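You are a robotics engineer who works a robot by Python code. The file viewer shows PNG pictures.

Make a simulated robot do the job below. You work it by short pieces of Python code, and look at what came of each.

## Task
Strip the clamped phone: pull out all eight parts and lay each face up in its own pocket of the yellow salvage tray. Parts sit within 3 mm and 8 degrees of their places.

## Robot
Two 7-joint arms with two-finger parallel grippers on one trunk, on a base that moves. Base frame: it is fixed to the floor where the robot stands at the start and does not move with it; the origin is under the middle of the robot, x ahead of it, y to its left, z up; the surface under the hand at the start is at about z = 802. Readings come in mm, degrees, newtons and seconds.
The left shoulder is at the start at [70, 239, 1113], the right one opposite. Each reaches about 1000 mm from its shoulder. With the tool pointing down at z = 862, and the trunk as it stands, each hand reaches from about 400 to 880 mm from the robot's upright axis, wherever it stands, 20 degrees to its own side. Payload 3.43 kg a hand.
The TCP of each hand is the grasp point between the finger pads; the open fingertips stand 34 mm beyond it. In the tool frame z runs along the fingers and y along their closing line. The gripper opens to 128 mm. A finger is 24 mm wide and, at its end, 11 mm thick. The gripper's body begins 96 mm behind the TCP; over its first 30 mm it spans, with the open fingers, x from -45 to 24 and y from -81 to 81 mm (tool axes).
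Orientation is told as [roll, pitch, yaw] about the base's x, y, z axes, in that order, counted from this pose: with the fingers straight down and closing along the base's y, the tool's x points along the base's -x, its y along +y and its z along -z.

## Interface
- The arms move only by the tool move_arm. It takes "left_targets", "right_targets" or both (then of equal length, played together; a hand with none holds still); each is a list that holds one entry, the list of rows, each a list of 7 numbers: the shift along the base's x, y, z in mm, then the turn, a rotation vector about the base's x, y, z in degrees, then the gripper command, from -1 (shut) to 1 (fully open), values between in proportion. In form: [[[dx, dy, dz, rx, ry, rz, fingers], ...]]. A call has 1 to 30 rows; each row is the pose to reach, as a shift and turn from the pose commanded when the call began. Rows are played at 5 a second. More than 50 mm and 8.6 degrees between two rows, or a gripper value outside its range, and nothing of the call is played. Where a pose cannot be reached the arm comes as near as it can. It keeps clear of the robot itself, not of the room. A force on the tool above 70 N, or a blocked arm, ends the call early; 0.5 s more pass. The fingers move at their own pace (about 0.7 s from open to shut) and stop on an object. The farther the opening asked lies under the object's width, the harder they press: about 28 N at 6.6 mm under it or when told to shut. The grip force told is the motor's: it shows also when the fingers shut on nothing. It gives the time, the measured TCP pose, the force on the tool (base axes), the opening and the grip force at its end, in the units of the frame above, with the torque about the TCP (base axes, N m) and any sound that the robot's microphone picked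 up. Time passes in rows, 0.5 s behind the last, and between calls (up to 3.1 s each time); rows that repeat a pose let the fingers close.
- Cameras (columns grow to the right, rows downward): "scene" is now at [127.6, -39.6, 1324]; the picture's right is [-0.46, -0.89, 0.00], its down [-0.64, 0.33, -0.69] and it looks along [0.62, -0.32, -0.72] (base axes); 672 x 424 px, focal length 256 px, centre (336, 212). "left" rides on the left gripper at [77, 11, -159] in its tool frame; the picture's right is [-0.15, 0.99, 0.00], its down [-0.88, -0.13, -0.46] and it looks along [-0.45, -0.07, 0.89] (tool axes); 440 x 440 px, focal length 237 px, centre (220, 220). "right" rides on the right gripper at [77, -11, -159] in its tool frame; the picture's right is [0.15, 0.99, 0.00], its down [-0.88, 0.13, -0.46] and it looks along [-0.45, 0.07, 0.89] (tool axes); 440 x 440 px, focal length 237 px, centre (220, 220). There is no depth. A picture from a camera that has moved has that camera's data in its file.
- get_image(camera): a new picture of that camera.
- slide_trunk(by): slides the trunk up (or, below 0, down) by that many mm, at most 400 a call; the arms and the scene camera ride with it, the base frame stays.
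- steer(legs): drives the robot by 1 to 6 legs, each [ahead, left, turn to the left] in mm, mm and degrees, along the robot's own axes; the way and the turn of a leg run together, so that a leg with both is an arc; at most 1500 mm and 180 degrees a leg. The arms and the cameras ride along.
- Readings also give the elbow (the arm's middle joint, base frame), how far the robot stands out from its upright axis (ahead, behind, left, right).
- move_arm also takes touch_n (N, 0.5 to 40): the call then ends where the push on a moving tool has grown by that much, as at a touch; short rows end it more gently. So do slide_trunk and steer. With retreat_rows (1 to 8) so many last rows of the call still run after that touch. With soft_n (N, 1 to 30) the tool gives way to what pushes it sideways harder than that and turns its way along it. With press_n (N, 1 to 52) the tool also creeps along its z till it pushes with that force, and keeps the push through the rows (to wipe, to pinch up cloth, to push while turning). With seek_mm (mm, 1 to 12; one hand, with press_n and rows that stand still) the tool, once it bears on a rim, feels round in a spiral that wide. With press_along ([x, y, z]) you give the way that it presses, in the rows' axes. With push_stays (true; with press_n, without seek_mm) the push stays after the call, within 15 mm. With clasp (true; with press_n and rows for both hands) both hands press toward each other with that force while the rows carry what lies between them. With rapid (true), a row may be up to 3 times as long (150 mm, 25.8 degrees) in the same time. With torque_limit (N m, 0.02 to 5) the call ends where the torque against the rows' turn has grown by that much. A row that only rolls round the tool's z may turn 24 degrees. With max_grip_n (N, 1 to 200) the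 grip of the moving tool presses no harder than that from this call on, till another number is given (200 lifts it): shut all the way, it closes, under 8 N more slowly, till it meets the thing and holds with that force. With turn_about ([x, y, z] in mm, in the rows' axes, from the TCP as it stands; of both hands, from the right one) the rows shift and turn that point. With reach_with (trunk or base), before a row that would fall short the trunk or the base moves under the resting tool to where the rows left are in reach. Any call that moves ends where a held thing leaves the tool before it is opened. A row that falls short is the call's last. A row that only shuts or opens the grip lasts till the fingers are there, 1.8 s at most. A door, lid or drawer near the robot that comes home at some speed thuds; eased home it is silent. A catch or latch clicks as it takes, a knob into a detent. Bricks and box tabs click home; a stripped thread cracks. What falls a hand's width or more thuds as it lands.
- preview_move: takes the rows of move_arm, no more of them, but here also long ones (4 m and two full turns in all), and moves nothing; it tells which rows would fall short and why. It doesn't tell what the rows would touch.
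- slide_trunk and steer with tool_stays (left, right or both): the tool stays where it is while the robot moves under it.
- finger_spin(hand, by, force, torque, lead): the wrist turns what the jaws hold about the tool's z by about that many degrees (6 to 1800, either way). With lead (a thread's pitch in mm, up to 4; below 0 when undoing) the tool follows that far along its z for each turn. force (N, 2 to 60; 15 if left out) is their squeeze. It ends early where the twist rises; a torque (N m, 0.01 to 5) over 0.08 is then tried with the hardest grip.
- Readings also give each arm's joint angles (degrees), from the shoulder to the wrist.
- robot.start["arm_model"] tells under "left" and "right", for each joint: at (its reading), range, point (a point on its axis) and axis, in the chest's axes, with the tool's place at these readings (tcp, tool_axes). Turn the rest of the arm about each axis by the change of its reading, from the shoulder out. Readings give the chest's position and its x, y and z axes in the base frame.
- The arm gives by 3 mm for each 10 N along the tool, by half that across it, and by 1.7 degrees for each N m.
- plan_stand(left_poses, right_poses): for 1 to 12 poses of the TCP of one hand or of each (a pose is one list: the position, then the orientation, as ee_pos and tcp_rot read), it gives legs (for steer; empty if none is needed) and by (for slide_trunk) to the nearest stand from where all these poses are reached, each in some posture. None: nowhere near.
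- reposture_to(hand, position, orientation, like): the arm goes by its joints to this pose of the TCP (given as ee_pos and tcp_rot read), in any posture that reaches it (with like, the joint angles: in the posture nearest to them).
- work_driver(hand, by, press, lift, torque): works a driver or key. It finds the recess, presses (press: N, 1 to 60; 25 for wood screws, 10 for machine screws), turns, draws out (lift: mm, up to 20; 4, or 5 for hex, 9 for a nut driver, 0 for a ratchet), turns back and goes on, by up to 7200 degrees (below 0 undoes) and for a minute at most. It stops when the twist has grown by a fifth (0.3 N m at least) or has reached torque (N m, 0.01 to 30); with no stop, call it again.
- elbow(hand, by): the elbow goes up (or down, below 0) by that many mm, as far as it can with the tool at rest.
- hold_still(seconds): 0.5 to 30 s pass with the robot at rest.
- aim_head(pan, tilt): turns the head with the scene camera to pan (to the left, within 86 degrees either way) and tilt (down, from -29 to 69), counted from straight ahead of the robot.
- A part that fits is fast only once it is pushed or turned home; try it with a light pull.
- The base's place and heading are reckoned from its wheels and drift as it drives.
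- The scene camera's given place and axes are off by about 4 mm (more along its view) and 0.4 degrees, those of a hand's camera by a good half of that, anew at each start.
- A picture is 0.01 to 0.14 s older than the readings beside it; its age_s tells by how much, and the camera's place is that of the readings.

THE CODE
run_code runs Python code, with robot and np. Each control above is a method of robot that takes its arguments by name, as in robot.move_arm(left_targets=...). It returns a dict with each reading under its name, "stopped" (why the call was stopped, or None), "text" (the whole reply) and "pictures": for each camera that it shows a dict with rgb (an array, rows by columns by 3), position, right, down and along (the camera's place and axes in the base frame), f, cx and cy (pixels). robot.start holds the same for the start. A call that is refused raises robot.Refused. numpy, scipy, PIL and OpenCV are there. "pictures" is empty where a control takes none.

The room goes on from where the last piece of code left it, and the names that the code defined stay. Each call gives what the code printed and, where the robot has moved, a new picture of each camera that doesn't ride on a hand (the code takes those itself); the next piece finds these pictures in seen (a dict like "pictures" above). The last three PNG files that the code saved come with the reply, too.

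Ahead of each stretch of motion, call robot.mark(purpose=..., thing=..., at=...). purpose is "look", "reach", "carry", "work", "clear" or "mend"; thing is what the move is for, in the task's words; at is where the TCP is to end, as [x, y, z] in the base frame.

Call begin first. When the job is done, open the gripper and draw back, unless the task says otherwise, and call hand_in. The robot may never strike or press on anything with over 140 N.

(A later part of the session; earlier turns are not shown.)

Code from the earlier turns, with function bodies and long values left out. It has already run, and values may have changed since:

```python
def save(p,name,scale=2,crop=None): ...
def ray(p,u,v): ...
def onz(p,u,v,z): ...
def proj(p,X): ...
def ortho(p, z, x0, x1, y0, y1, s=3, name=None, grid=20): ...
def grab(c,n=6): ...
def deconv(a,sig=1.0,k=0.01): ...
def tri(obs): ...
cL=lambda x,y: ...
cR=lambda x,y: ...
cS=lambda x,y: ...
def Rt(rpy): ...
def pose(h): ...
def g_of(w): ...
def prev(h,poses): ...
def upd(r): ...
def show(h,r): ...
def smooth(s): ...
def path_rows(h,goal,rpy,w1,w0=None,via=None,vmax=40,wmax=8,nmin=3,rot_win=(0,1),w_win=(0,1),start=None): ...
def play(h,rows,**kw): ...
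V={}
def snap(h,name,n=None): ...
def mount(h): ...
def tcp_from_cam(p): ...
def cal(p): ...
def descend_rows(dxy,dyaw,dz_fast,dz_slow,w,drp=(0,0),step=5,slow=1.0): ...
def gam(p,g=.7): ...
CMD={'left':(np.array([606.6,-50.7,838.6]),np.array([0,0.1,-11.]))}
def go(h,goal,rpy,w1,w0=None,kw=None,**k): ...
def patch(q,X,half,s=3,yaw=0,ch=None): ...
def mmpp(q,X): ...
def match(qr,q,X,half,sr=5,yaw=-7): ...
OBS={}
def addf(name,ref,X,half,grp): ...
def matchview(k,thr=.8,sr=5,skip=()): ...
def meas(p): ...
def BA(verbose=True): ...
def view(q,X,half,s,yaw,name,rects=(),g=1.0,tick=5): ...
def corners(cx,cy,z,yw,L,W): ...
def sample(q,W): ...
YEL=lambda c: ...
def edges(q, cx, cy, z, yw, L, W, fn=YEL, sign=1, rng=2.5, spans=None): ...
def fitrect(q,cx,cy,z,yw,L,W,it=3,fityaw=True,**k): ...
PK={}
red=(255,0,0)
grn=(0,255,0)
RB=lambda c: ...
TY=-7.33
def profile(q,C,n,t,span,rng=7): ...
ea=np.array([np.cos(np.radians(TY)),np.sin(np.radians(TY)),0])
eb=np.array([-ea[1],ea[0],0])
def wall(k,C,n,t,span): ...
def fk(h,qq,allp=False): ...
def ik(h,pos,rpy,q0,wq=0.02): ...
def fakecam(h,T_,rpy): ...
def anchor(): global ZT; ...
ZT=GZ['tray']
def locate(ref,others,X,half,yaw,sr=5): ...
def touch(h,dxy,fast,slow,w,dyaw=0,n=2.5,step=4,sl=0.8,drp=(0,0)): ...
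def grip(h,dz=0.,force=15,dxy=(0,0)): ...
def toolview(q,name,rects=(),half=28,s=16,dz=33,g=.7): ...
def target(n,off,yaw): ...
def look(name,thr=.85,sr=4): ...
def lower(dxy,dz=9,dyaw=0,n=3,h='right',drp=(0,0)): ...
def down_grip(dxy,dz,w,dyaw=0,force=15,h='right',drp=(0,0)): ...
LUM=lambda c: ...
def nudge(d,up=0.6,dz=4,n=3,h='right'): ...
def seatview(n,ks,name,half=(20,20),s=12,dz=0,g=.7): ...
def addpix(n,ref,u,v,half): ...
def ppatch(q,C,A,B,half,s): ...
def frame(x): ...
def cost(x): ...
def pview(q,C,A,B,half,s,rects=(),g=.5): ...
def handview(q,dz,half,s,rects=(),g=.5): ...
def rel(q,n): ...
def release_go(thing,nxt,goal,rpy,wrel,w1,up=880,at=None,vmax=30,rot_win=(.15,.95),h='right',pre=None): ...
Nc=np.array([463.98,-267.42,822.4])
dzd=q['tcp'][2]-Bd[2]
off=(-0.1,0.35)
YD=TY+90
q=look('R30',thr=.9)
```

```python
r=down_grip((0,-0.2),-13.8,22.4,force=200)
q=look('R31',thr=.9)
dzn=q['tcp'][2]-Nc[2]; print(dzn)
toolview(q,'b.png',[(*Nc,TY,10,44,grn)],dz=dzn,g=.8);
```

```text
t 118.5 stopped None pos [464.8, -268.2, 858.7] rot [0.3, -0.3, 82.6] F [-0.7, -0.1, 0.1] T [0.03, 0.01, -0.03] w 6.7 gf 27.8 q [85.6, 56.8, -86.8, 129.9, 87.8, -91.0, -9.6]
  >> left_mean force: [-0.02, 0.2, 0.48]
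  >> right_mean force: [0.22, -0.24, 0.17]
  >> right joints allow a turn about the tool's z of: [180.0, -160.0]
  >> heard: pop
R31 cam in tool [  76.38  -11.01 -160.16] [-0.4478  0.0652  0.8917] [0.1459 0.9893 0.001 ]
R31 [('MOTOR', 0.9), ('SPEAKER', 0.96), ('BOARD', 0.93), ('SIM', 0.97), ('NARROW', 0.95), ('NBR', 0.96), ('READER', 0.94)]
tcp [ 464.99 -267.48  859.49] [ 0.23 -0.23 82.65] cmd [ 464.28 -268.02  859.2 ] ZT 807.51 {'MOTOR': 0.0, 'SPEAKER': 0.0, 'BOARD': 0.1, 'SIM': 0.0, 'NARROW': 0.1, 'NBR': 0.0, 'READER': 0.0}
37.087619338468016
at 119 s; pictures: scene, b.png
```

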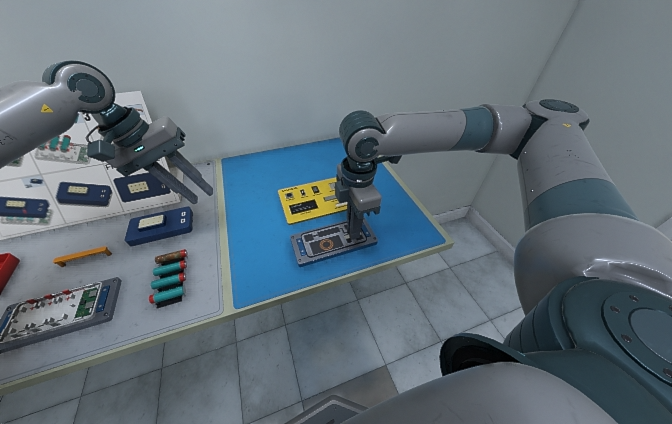

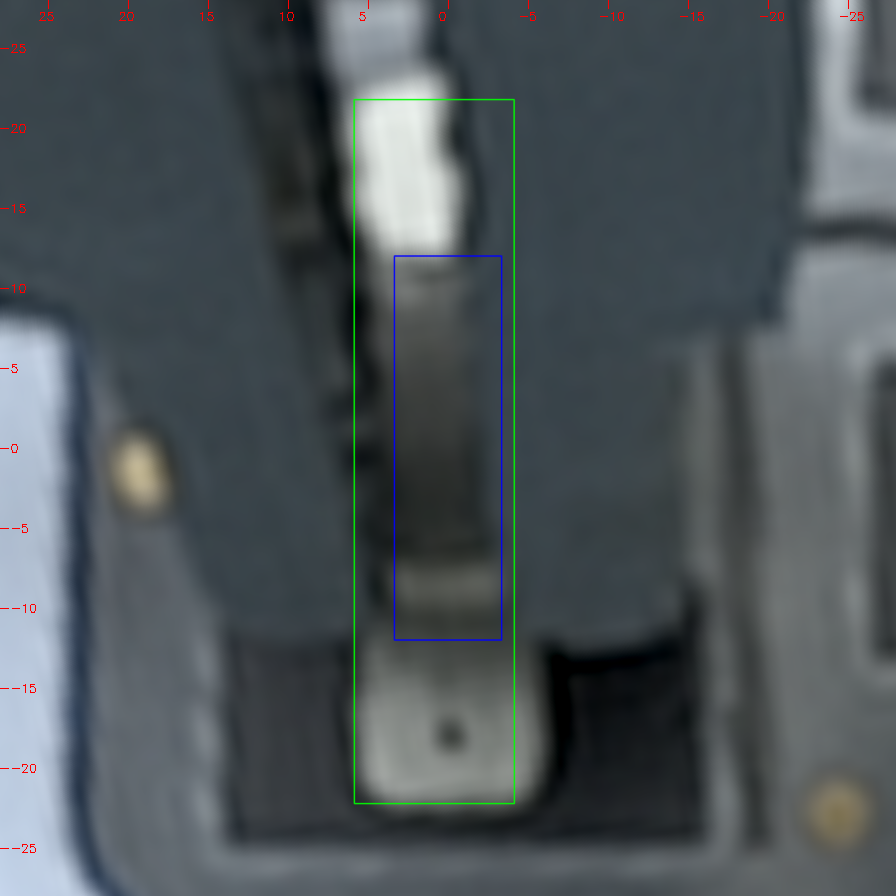

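```python
robot.mark(purpose='work',thing='narrow bracket',at=[465,-267.5,867.5])
r=play('right',[[0,0,z,0,0,0,-1] for z in(1.5,4,8)],touch_n=20); CMD['right']=(CMD['right'][0]+[0,0,8],CMD['right'][1])
if not r['stopped'] and abs(r['right_ft_force'][2])<3 and r['right_gripper_width']>5:
    robot.mark(purpose='carry',thing='narrow bracket',at=[590.9,-307,843])
    off=(0.45,0.2); YN=YD-0.5; tg=target('narrow',off,YN)+[0.1,-0.2]
    r=go('right',[*tg,849],[0,0,YN],0,via=[[472,-270,893],[tg[0],tg[1],885]],vmax=32)
    q=look('R32'); save(q,'r.png',2.5)
    toolview(q,'b.png',[(*PK['narrow'][:2],q['tcp'][2]-dzn,TY,10,44,grn),tuple(PK['narrow'])+(red,)],dz=dzn);
    print(target('narrow',off,YN)-q['tcp'][:2])
```

```text
t 119.7 stopped None pos [463.4, -268.2, 867.7] rot [0.3, -0.3, 82.6] F [0.6, -0.2, -0.1] T [-0.02, -0.01, -0.01] w 6.7 gf 27.8 q [86.4, 56.9, -86.3, 130.0, 88.9, -91.6, -9.5]
  >> right joints allow a turn about the tool's z of: [180.0, -160.0]
t 121.7 stopped None pos [591.3, -304.2, 848.1] rot [-0.3, 0.1, 82.1] F [0.0, -0.5, -1.2] T [0.0, -0.01, 0.01] w 6.7 gf 28.0 q [85.5, 51.8, -87.3, 105.5, 86.6, -89.8, -28.4]
  >> right joints allow a turn about the tool's z of: [200.0, -140.0]
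R32 cam in tool [  77.31  -11.02 -159.11] [-0.4516  0.0671  0.8897] [1.470e-01 9.892e-01 1.000e-04]
R32 [('SPEAKER', 0.95), ('SIM', 0.89), ('tc2', 0.96), ('g1', 0.95), ('g2', 0.93)]
tcp [ 590.81 -304.43  848.77] [-2.40e-01  5.00e-02  8.21e+01] cmd [ 590.8  -307.15  849.  ] ZT 807.51 {'SPEAKER': 0.1, 'SIM': 0.1, 'tc2': 0.1, 'g1': 0.9, 'g2': 0.3}
[-0.09569348 -2.49681816]
at 122 s; pictures: scene, r.png, b.png
```

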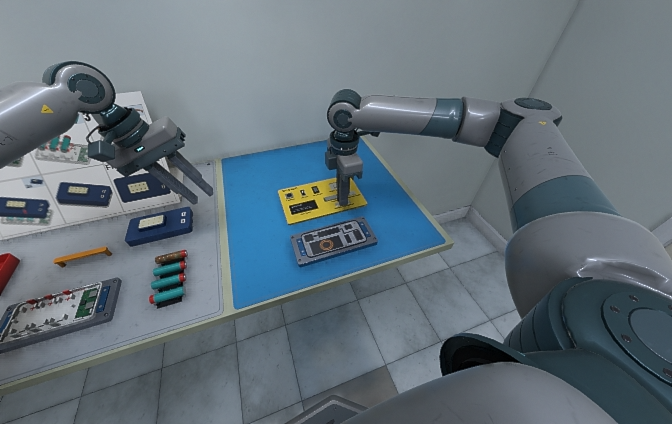

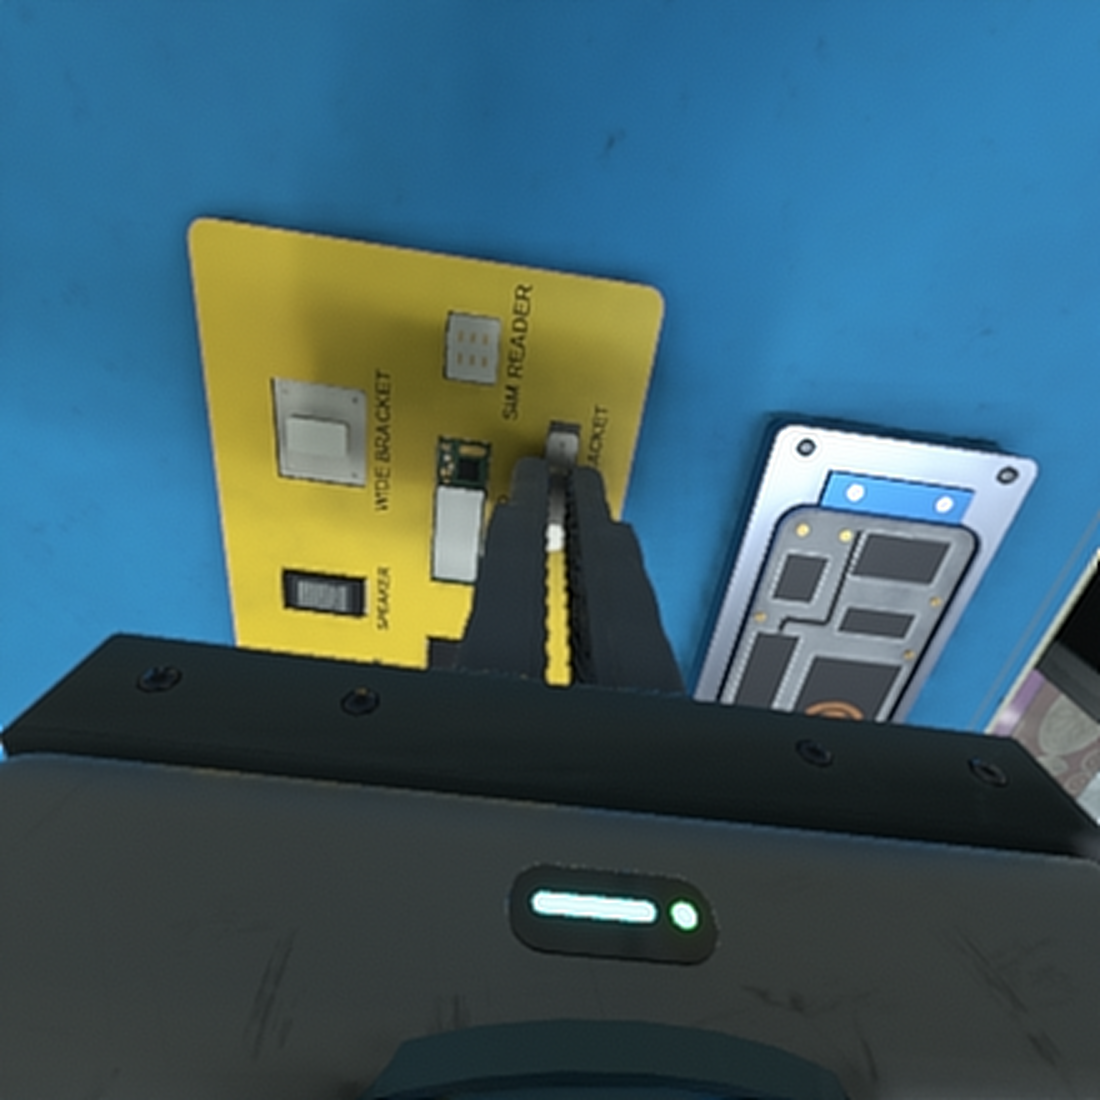

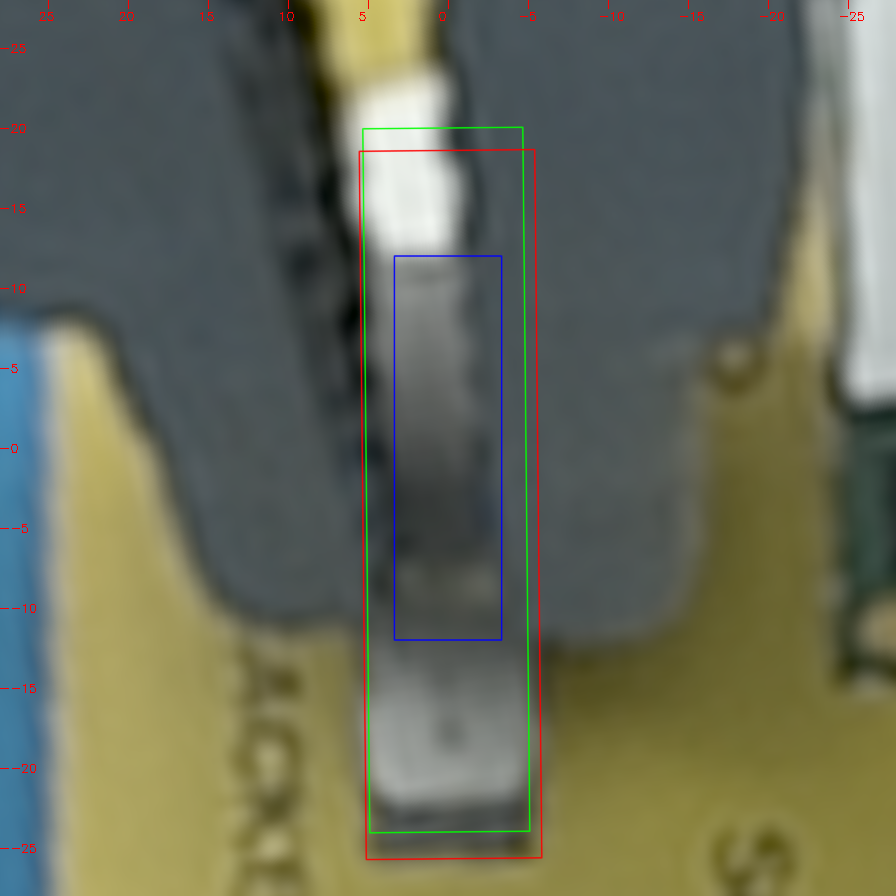

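```python
OBS.pop(('g1','R32'),None)
r=lower((-0.2,-2.15),dz=9)
q=look('R33')
toolview(q,'b.png',[(*PK['narrow'][:2],q['tcp'][2]-dzn,TY,10,44,grn),tuple(PK['narrow'])+(red,)],dz=dzn);
print(target('narrow',off,YN)-q['tcp'][:2],q['tcp'][2]-ZT,'plate top over rim',q['tcp'][2]-ZT-dzn)
```

```text
t 124.0 stopped stopped in row 9 (right hand): the force on the tool changed by as much as was asked; the commanded pose now lies on the row's line, as far along as the tool got pos [590.4, -309.1, 844.5] rot [0.0, -0.1, 82.0] F [-0.5, 1.7, -1.6] T [0.08, 0.02, 0.0] w 6.7 gf 27.3 q [85.0, 52.2, -87.3, 105.3, 86.4, -89.4, -29.0]
  >> right joints allow a turn about the tool's z of: [200.0, -140.0]
  >> stopped in row 9 (right hand): the force on the tool changed by as much as was asked; the commanded pose now lies on the row's line, as far along as the tool got
R33 cam in tool [  74.84  -11.57 -159.53] [-0.4511  0.0658  0.89  ] [0.1479 0.989  0.0018]
R33 [('SPEAKER', 0.95), ('tc2', 0.97), ('g1', 0.97), ('g2', 0.92), ('WIDE', 0.85)]
tcp [ 590.94 -307.98  844.39] [-5.000e-02 -1.100e-01  8.207e+01] cmd [ 590.6 -309.3  844.5] ZT 807.51 {'SPEAKER': 0.1, 'tc2': 0.1, 'g1': 0.5, 'g2': 0.3, 'WIDE': 0.1}
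[-0.23917737  1.04846197] 36.87203132126001 plate top over rim -0.21558801720800602
at 124 s; pictures: scene, b.png
```

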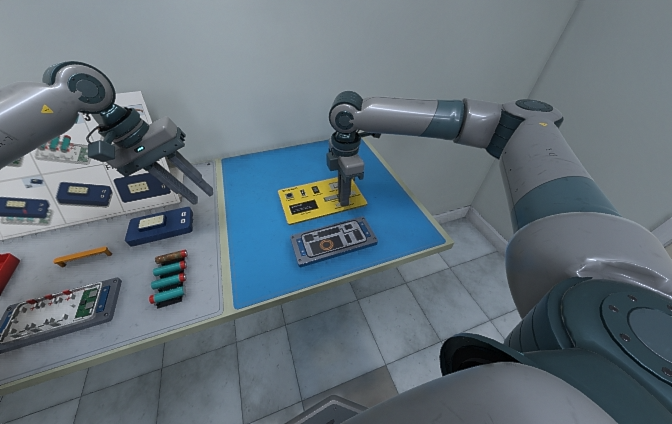

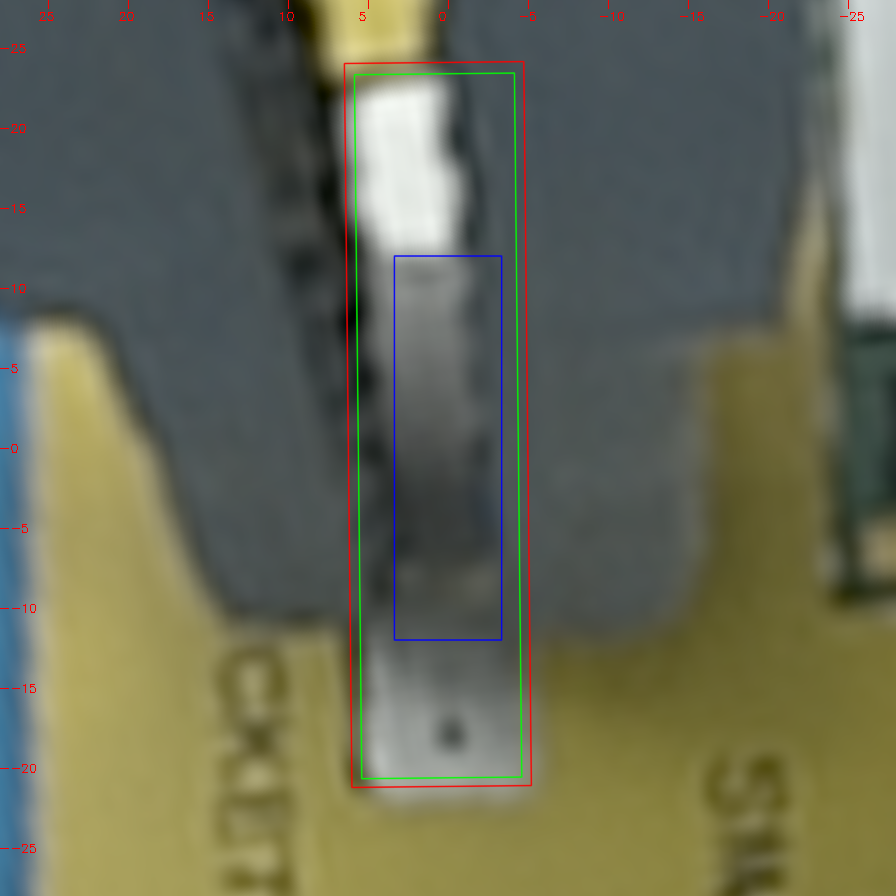

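```python
r=nudge((-0.2,1.15),up=0.4,dz=5)
q=look('R34')
toolview(q,'b.png',[(*PK['narrow'][:2],q['tcp'][2]-dzn,TY,10,44,grn),tuple(PK['narrow'])+(red,)],dz=dzn);
print(target('narrow',off,YN)-q['tcp'][:2],q['tcp'][2]-ZT,'plate top over rim',q['tcp'][2]-ZT-dzn)
```

```text
t 126.3 stopped stopped in row 8 (right hand): the force on the tool changed by as much as was asked; the commanded pose now lies on the row's line, as far along as the tool got pos [589.5, -308.2, 842.9] rot [0.1, 0.0, 82.0] F [-0.1, 1.2, 0.5] T [0.0, -0.03, -0.05] w 6.7 gf 28.1 q [84.8, 52.2, -87.2, 105.4, 86.4, -89.4, -29.0]
  >> right joints allow a turn about the tool's z of: [200.0, -140.0]
  >> stopped in row 8 (right hand): the force on the tool changed by as much as was asked; the commanded pose now lies on the row's line, as far along as the tool got
R34 cam in tool [  75.7   -11.47 -159.32] [-0.4508  0.0664  0.8901] [0.1486 0.9889 0.0015]
R34 [('SPEAKER', 0.96), ('tc2', 0.97), ('g1', 0.97), ('g2', 0.92), ('WIDE', 0.87)]
tcp [ 589.83 -307.83  843.28] [ 6.00e-02 -3.00e-02  8.21e+01] cmd [ 590.4  -308.15  842.9 ] ZT 807.51 {'SPEAKER': 0.1, 'tc2': 0.0, 'g1': 0.1, 'g2': 0.1, 'WIDE': 0.1}
[0.85482516 0.91511944] 35.764755965678546 plate top over rim -1.3228633727894703
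at 126 s; pictures: scene, b.png
```

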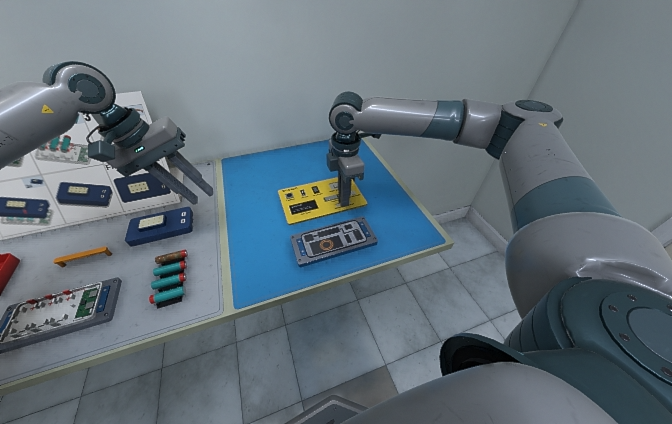

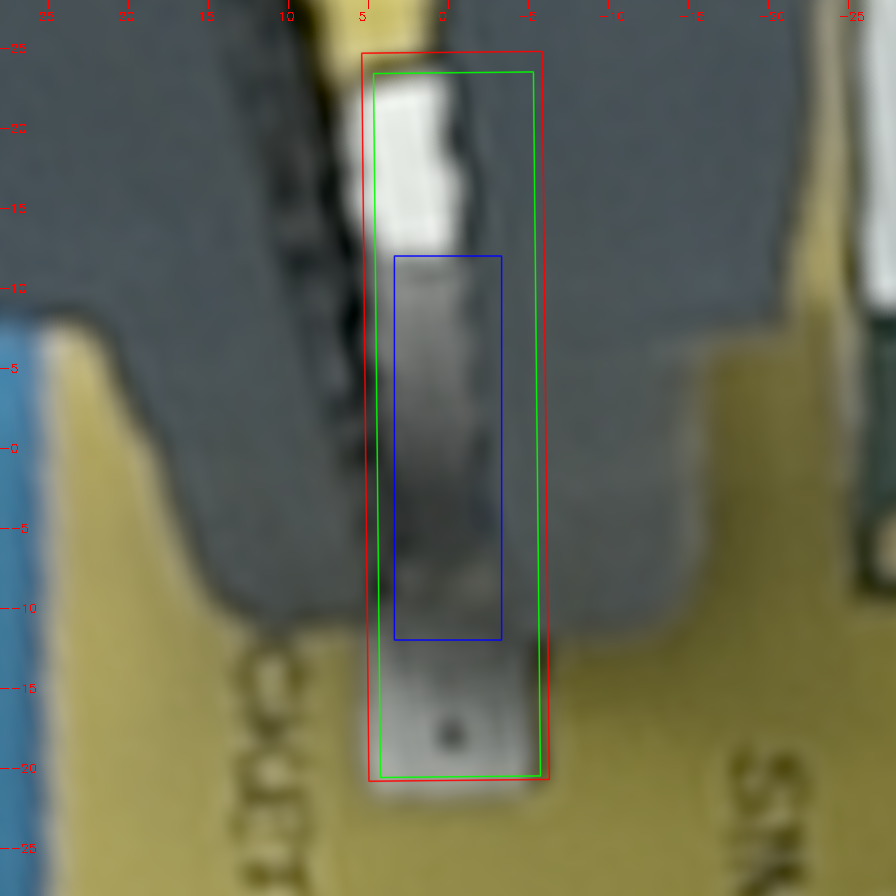

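```python
r=release_go('narrow bracket',None,[590,-307,950],[0,0,YN],17,128,up=890,pre=(0.4,0.4))
q=look('R35'); save(q,'r.png',2.5)
pl=snap('left','LP8',16); matchview('LP8',sr=3,thr=.9); BA(0); anchor()
view(cal(V['R35']),[645,-268,ZT],(75,125),5.4,TY,'a.png',[tuple(PK[n])+(red,) for n in PK],tick=20,g=.7);
view(cal(pl),[645,-268,ZT],(75,125),5.4,TY,'b.png',[tuple(PK[n])+(red,) for n in PK],tick=20,g=.7);
```

```text
t 127.6 stopped None pos [591.4, -308.5, 843.3] rot [0.1, -0.2, 82.1] F [0.0, 0.2, -0.3] T [0.01, 0.01, 0.01] w 16.9 gf 0.0 q [84.8, 52.1, -87.2, 105.2, 86.5, -89.5, -29.1]
  >> right joints allow a turn about the tool's z of: [200.0, -140.0]
t 129.2 stopped None pos [591.4, -306.9, 952.5] rot [0.2, -0.3, 82.2] F [-0.5, -0.2, -0.4] T [0.02, -0.02, -0.05] w 127.7 gf 0.0 q [93.9, 51.2, -83.1, 103.9, 94.8, -98.8, -28.9]
  >> right joints allow a turn about the tool's z of: [200.0, -140.0]
R35 cam in tool [  76.    -11.08 -159.54] [-0.4507  0.064   0.8903] [0.1444 0.9896 0.002 ]
R35 [('CAMERA', 0.89), ('MOTOR', 0.93), ('SPEAKER', 0.89), ('BOARD', 0.95), ('SIM', 0.95), ('NARROW', 0.94), ('tc1', 0.97), ('tc2', 0.97), ('bLN', 0.97), ('bLF', 0.96), ('WIDE', 0.9), ('SALV', 0.89), ('VAGE', 0.88)]
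tcp [ 592.2  -305.99  951.65] [ 0.11 -0.28 82.13] cmd [ 590. -307.  950.] ZT 807.52 {'CAMERA': 0.3, 'MOTOR': 0.0, 'SPEAKER': 0.0, 'BOARD': 0.1, 'SIM': 0.0, 'NARROW': 0.0, 'tc1': 0.7, 'tc2': 0.4, 'bLN': 0.2, 'bLF': 0.2, 'WIDE': 0.1, 'SALV': 0.0, 'VAGE': 0.0}
LP8 cam in tool [  76.05    9.53 -159.52] [-0.4496 -0.0641  0.8909] [-0.1458  0.9894 -0.0024]
LP8 [('CAMERA', 0.91), ('MOTOR', 0.95), ('SPEAKER', 0.93), ('BATTERY', 0.91), ('BOARD', 0.94), ('SIM', 0.94), ('NARROW', 0.95), ('NBR', 0.94), ('tc1', 0.91), ('bLN', 0.96), ('bLF', 0.93), ('g1', 0.95), ('g2', 0.94), ('g5', 0.94), ('g6', 0.93), ('g7', 0.97), ('WIDE', 0.93)]
at 129 s; pictures: scene, r.png, a.png, b.png
```

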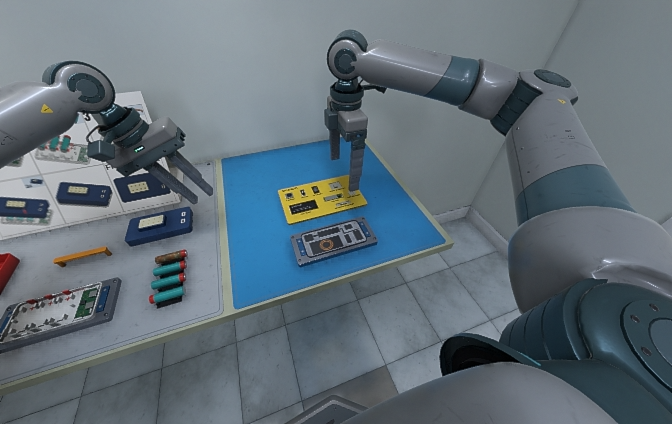

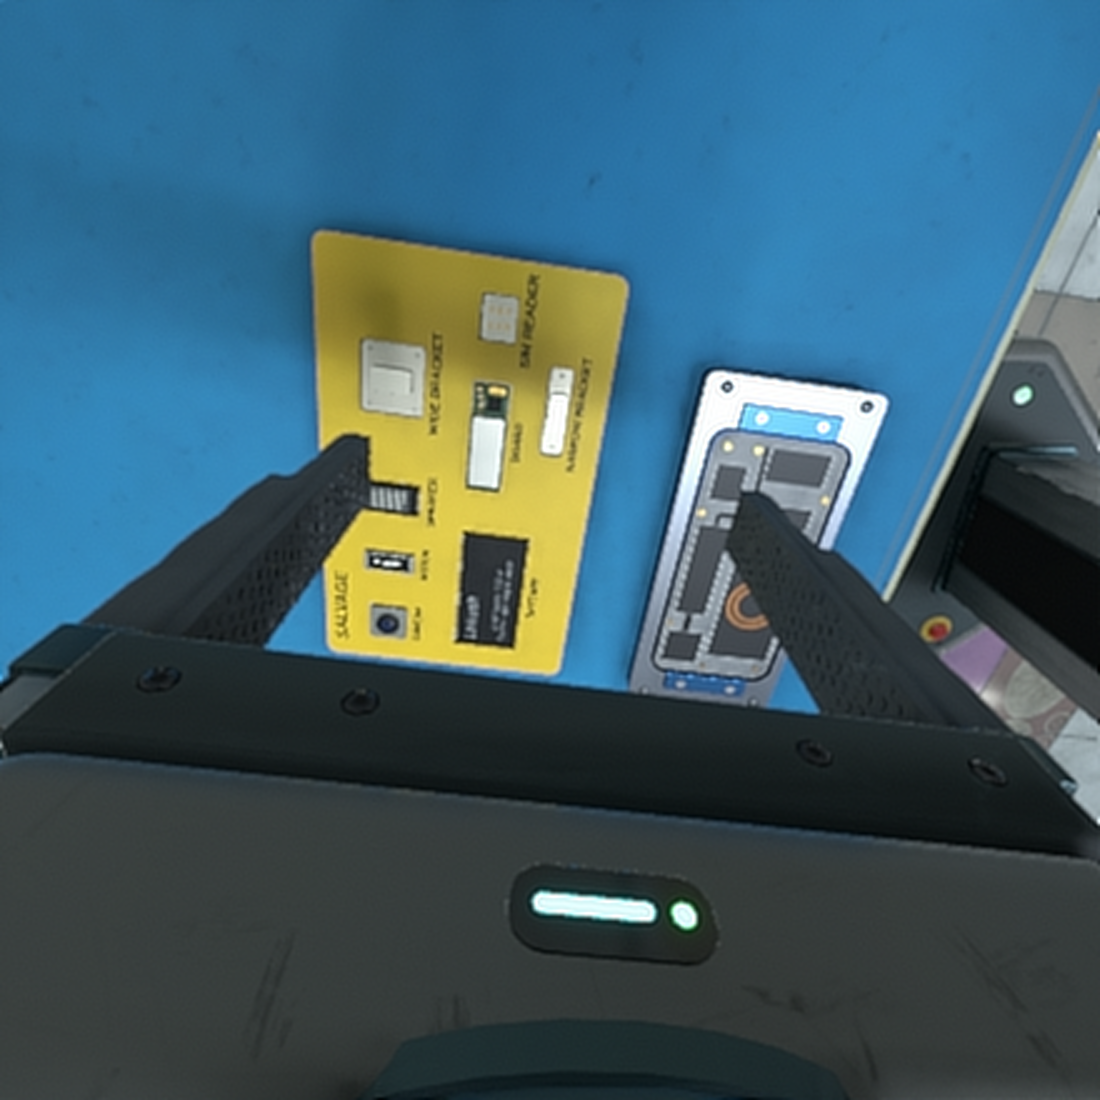

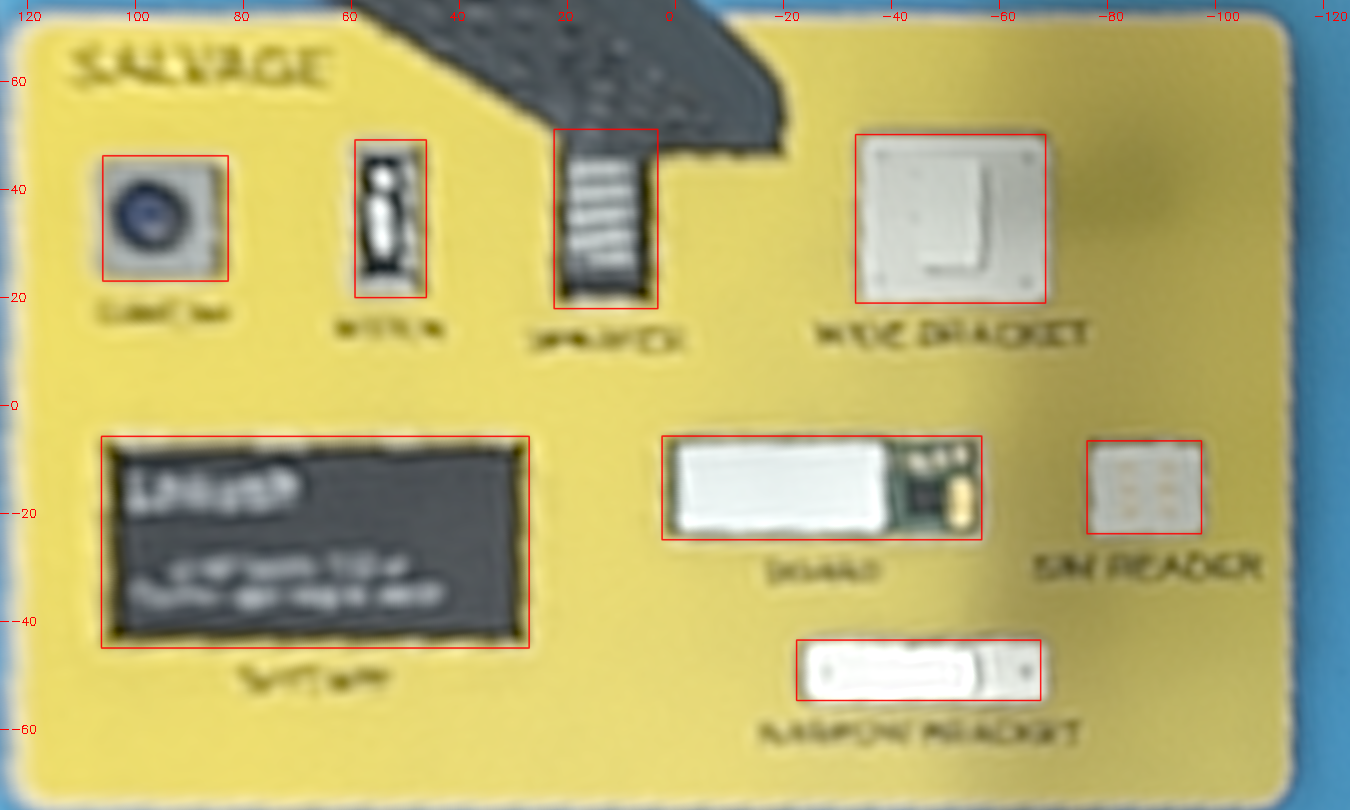

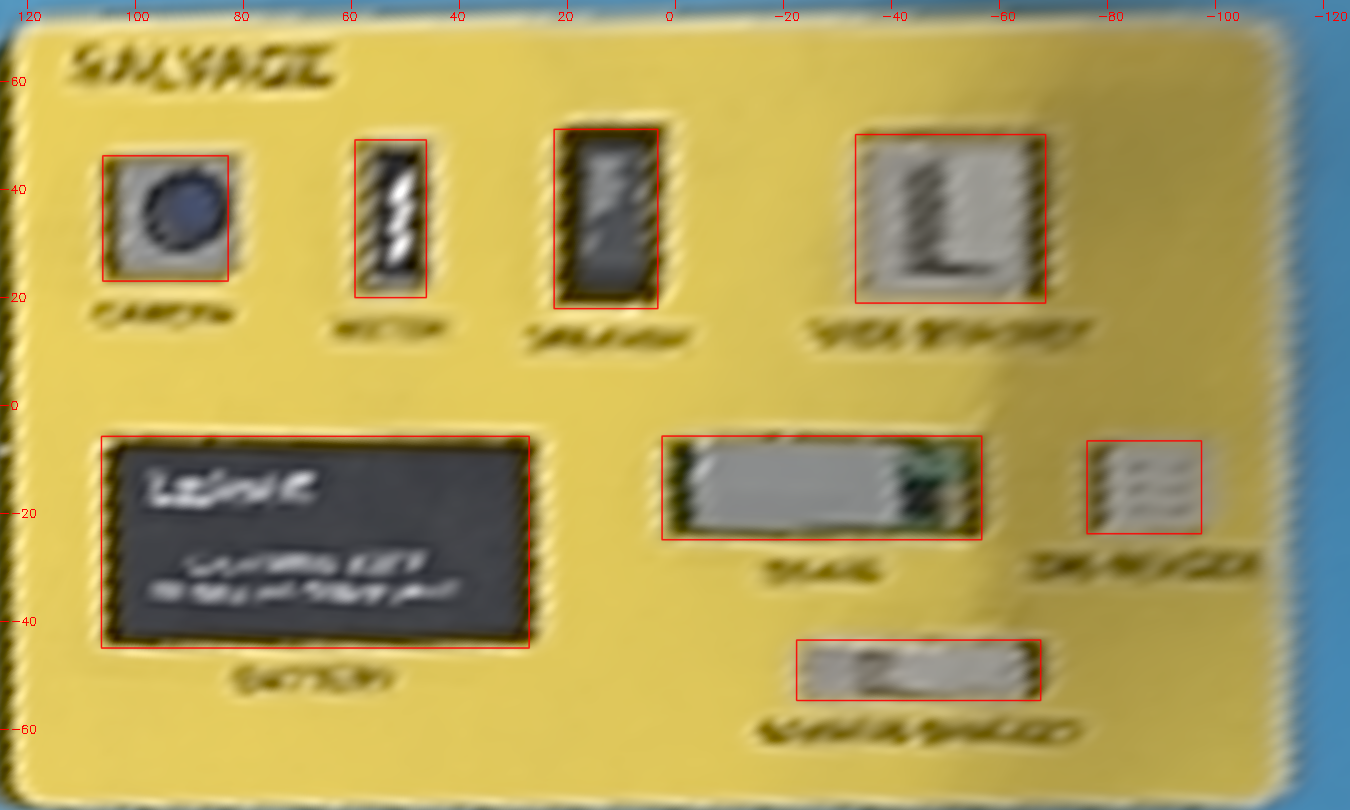

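```python
def chk(n,ref,others,a,b,dz,half):
    X=locate(ref,others,PK[n][:3]+ea*a+eb*b+[0,0,dz],half,TY,sr=4); print('  ->',n,'height over rim',round(X[2]-ZT,1))
chk('battery','R24',['LP8','R35'],9.5,17,2,(5.5,17))
chk('battery','R24',['LP8','R35'],-6,-14,2,(7.5,14))
chk('board','R34',['LP8','R35','R31'],0,7,2,(6,21))
chk('speaker','R24',['R34','R14'][:1]+['R31','LP8'],0.7,0,2.5,(12,7))
chk('sim','R34',['R31','R14','LP8'],0,0,2,(6,6.5))
chk('motor','R24',['R7','LP8','R35'],0,0,2,(10.5,4))
chk('camera','R24',['R7','LP8','R35','R19'],0,0,3.5,(9.5,9.5))
seatview('narrow',['R35','LP8','LP7'],'c.png',half=(12,28),s=8,g=1.4)
robot.mark(purpose='clear',thing='salvage tray',at=[660,40,950])
r=play('left',[[0,0,0,0,0,0,1]])
```

```text
[ 640.1  -182.96  809.59] [('LP8', 0.87), ('R35', 0.9)] [0.26 0.05 0.09]
  -> battery height over rim 2.0
[ 620.56 -211.88  809.55] [('LP8', 0.88), ('R35', 0.93)] [0.1  0.05 0.08]
  -> battery height over rim 2.0
[ 627.3  -286.07  809.31] [('LP8', 0.89), ('R35', 0.96), ('R31', 0.98)] [0.14 0.37 0.47 0.15]
  -> board height over rim 1.7
[ 683.05 -259.32  808.85] [('R34', 0.98), ('LP8', 0.71)] [1.05 0.2  0.62]
  -> speaker height over rim 1.3
[ 618.99 -352.14  808.81] [('R31', 0.9), ('R14', 0.9), ('LP8', 0.75)] [0.12 0.13 0.16 0.07]
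  -> sim height over rim 1.2
[ 685.83 -220.35  809.68] [('R7', 0.96), ('LP8', 0.88), ('R35', 0.86)] [0.12 0.16 0.38 0.49]
  -> motor height over rim 2.1
[ 691.2  -179.22  811.56] [('R7', 0.94), ('LP8', 0.92), ('R35', 0.97), ('R19', 0.94)] [0.16 0.11 0.08 0.06 0.12]
  -> camera height over rim 4.0
t 130.2 stopped None pos [660.5, 41.0, 951.0] rot [-19.9, 0.1, -7.6] F [0.2, 0.4, 0.4] T [0.0, 0.01, -0.02] w 128.0 gf 0.1 q [89.7, 25.0, -79.2, 84.9, -79.2, 84.7, -127.3]
  >> left_mean force: [0.08, -0.23, 0.01]
  >> right_mean force: [0.16, 0.3, 0.42]
  >> left joints allow a turn about the tool's z of: [40.0, -330.0]
at 130 s; pictures: scene, c.png
```

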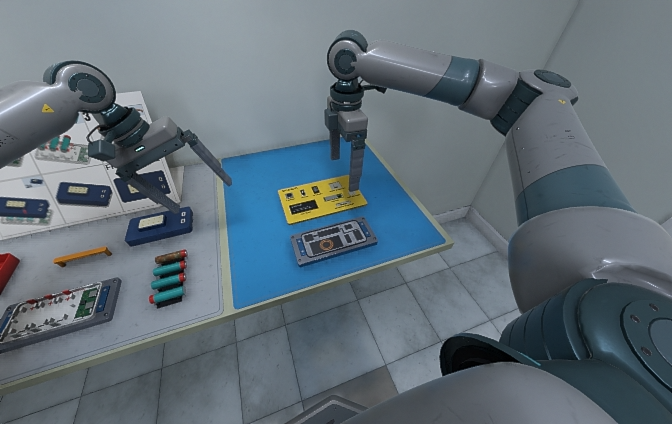

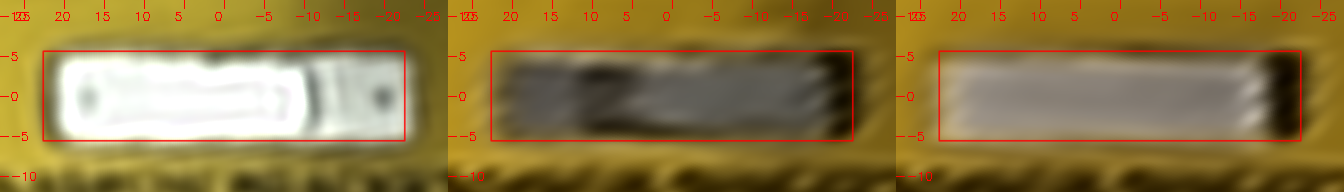

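Request:
hand_in()

```text
Handed in.
```

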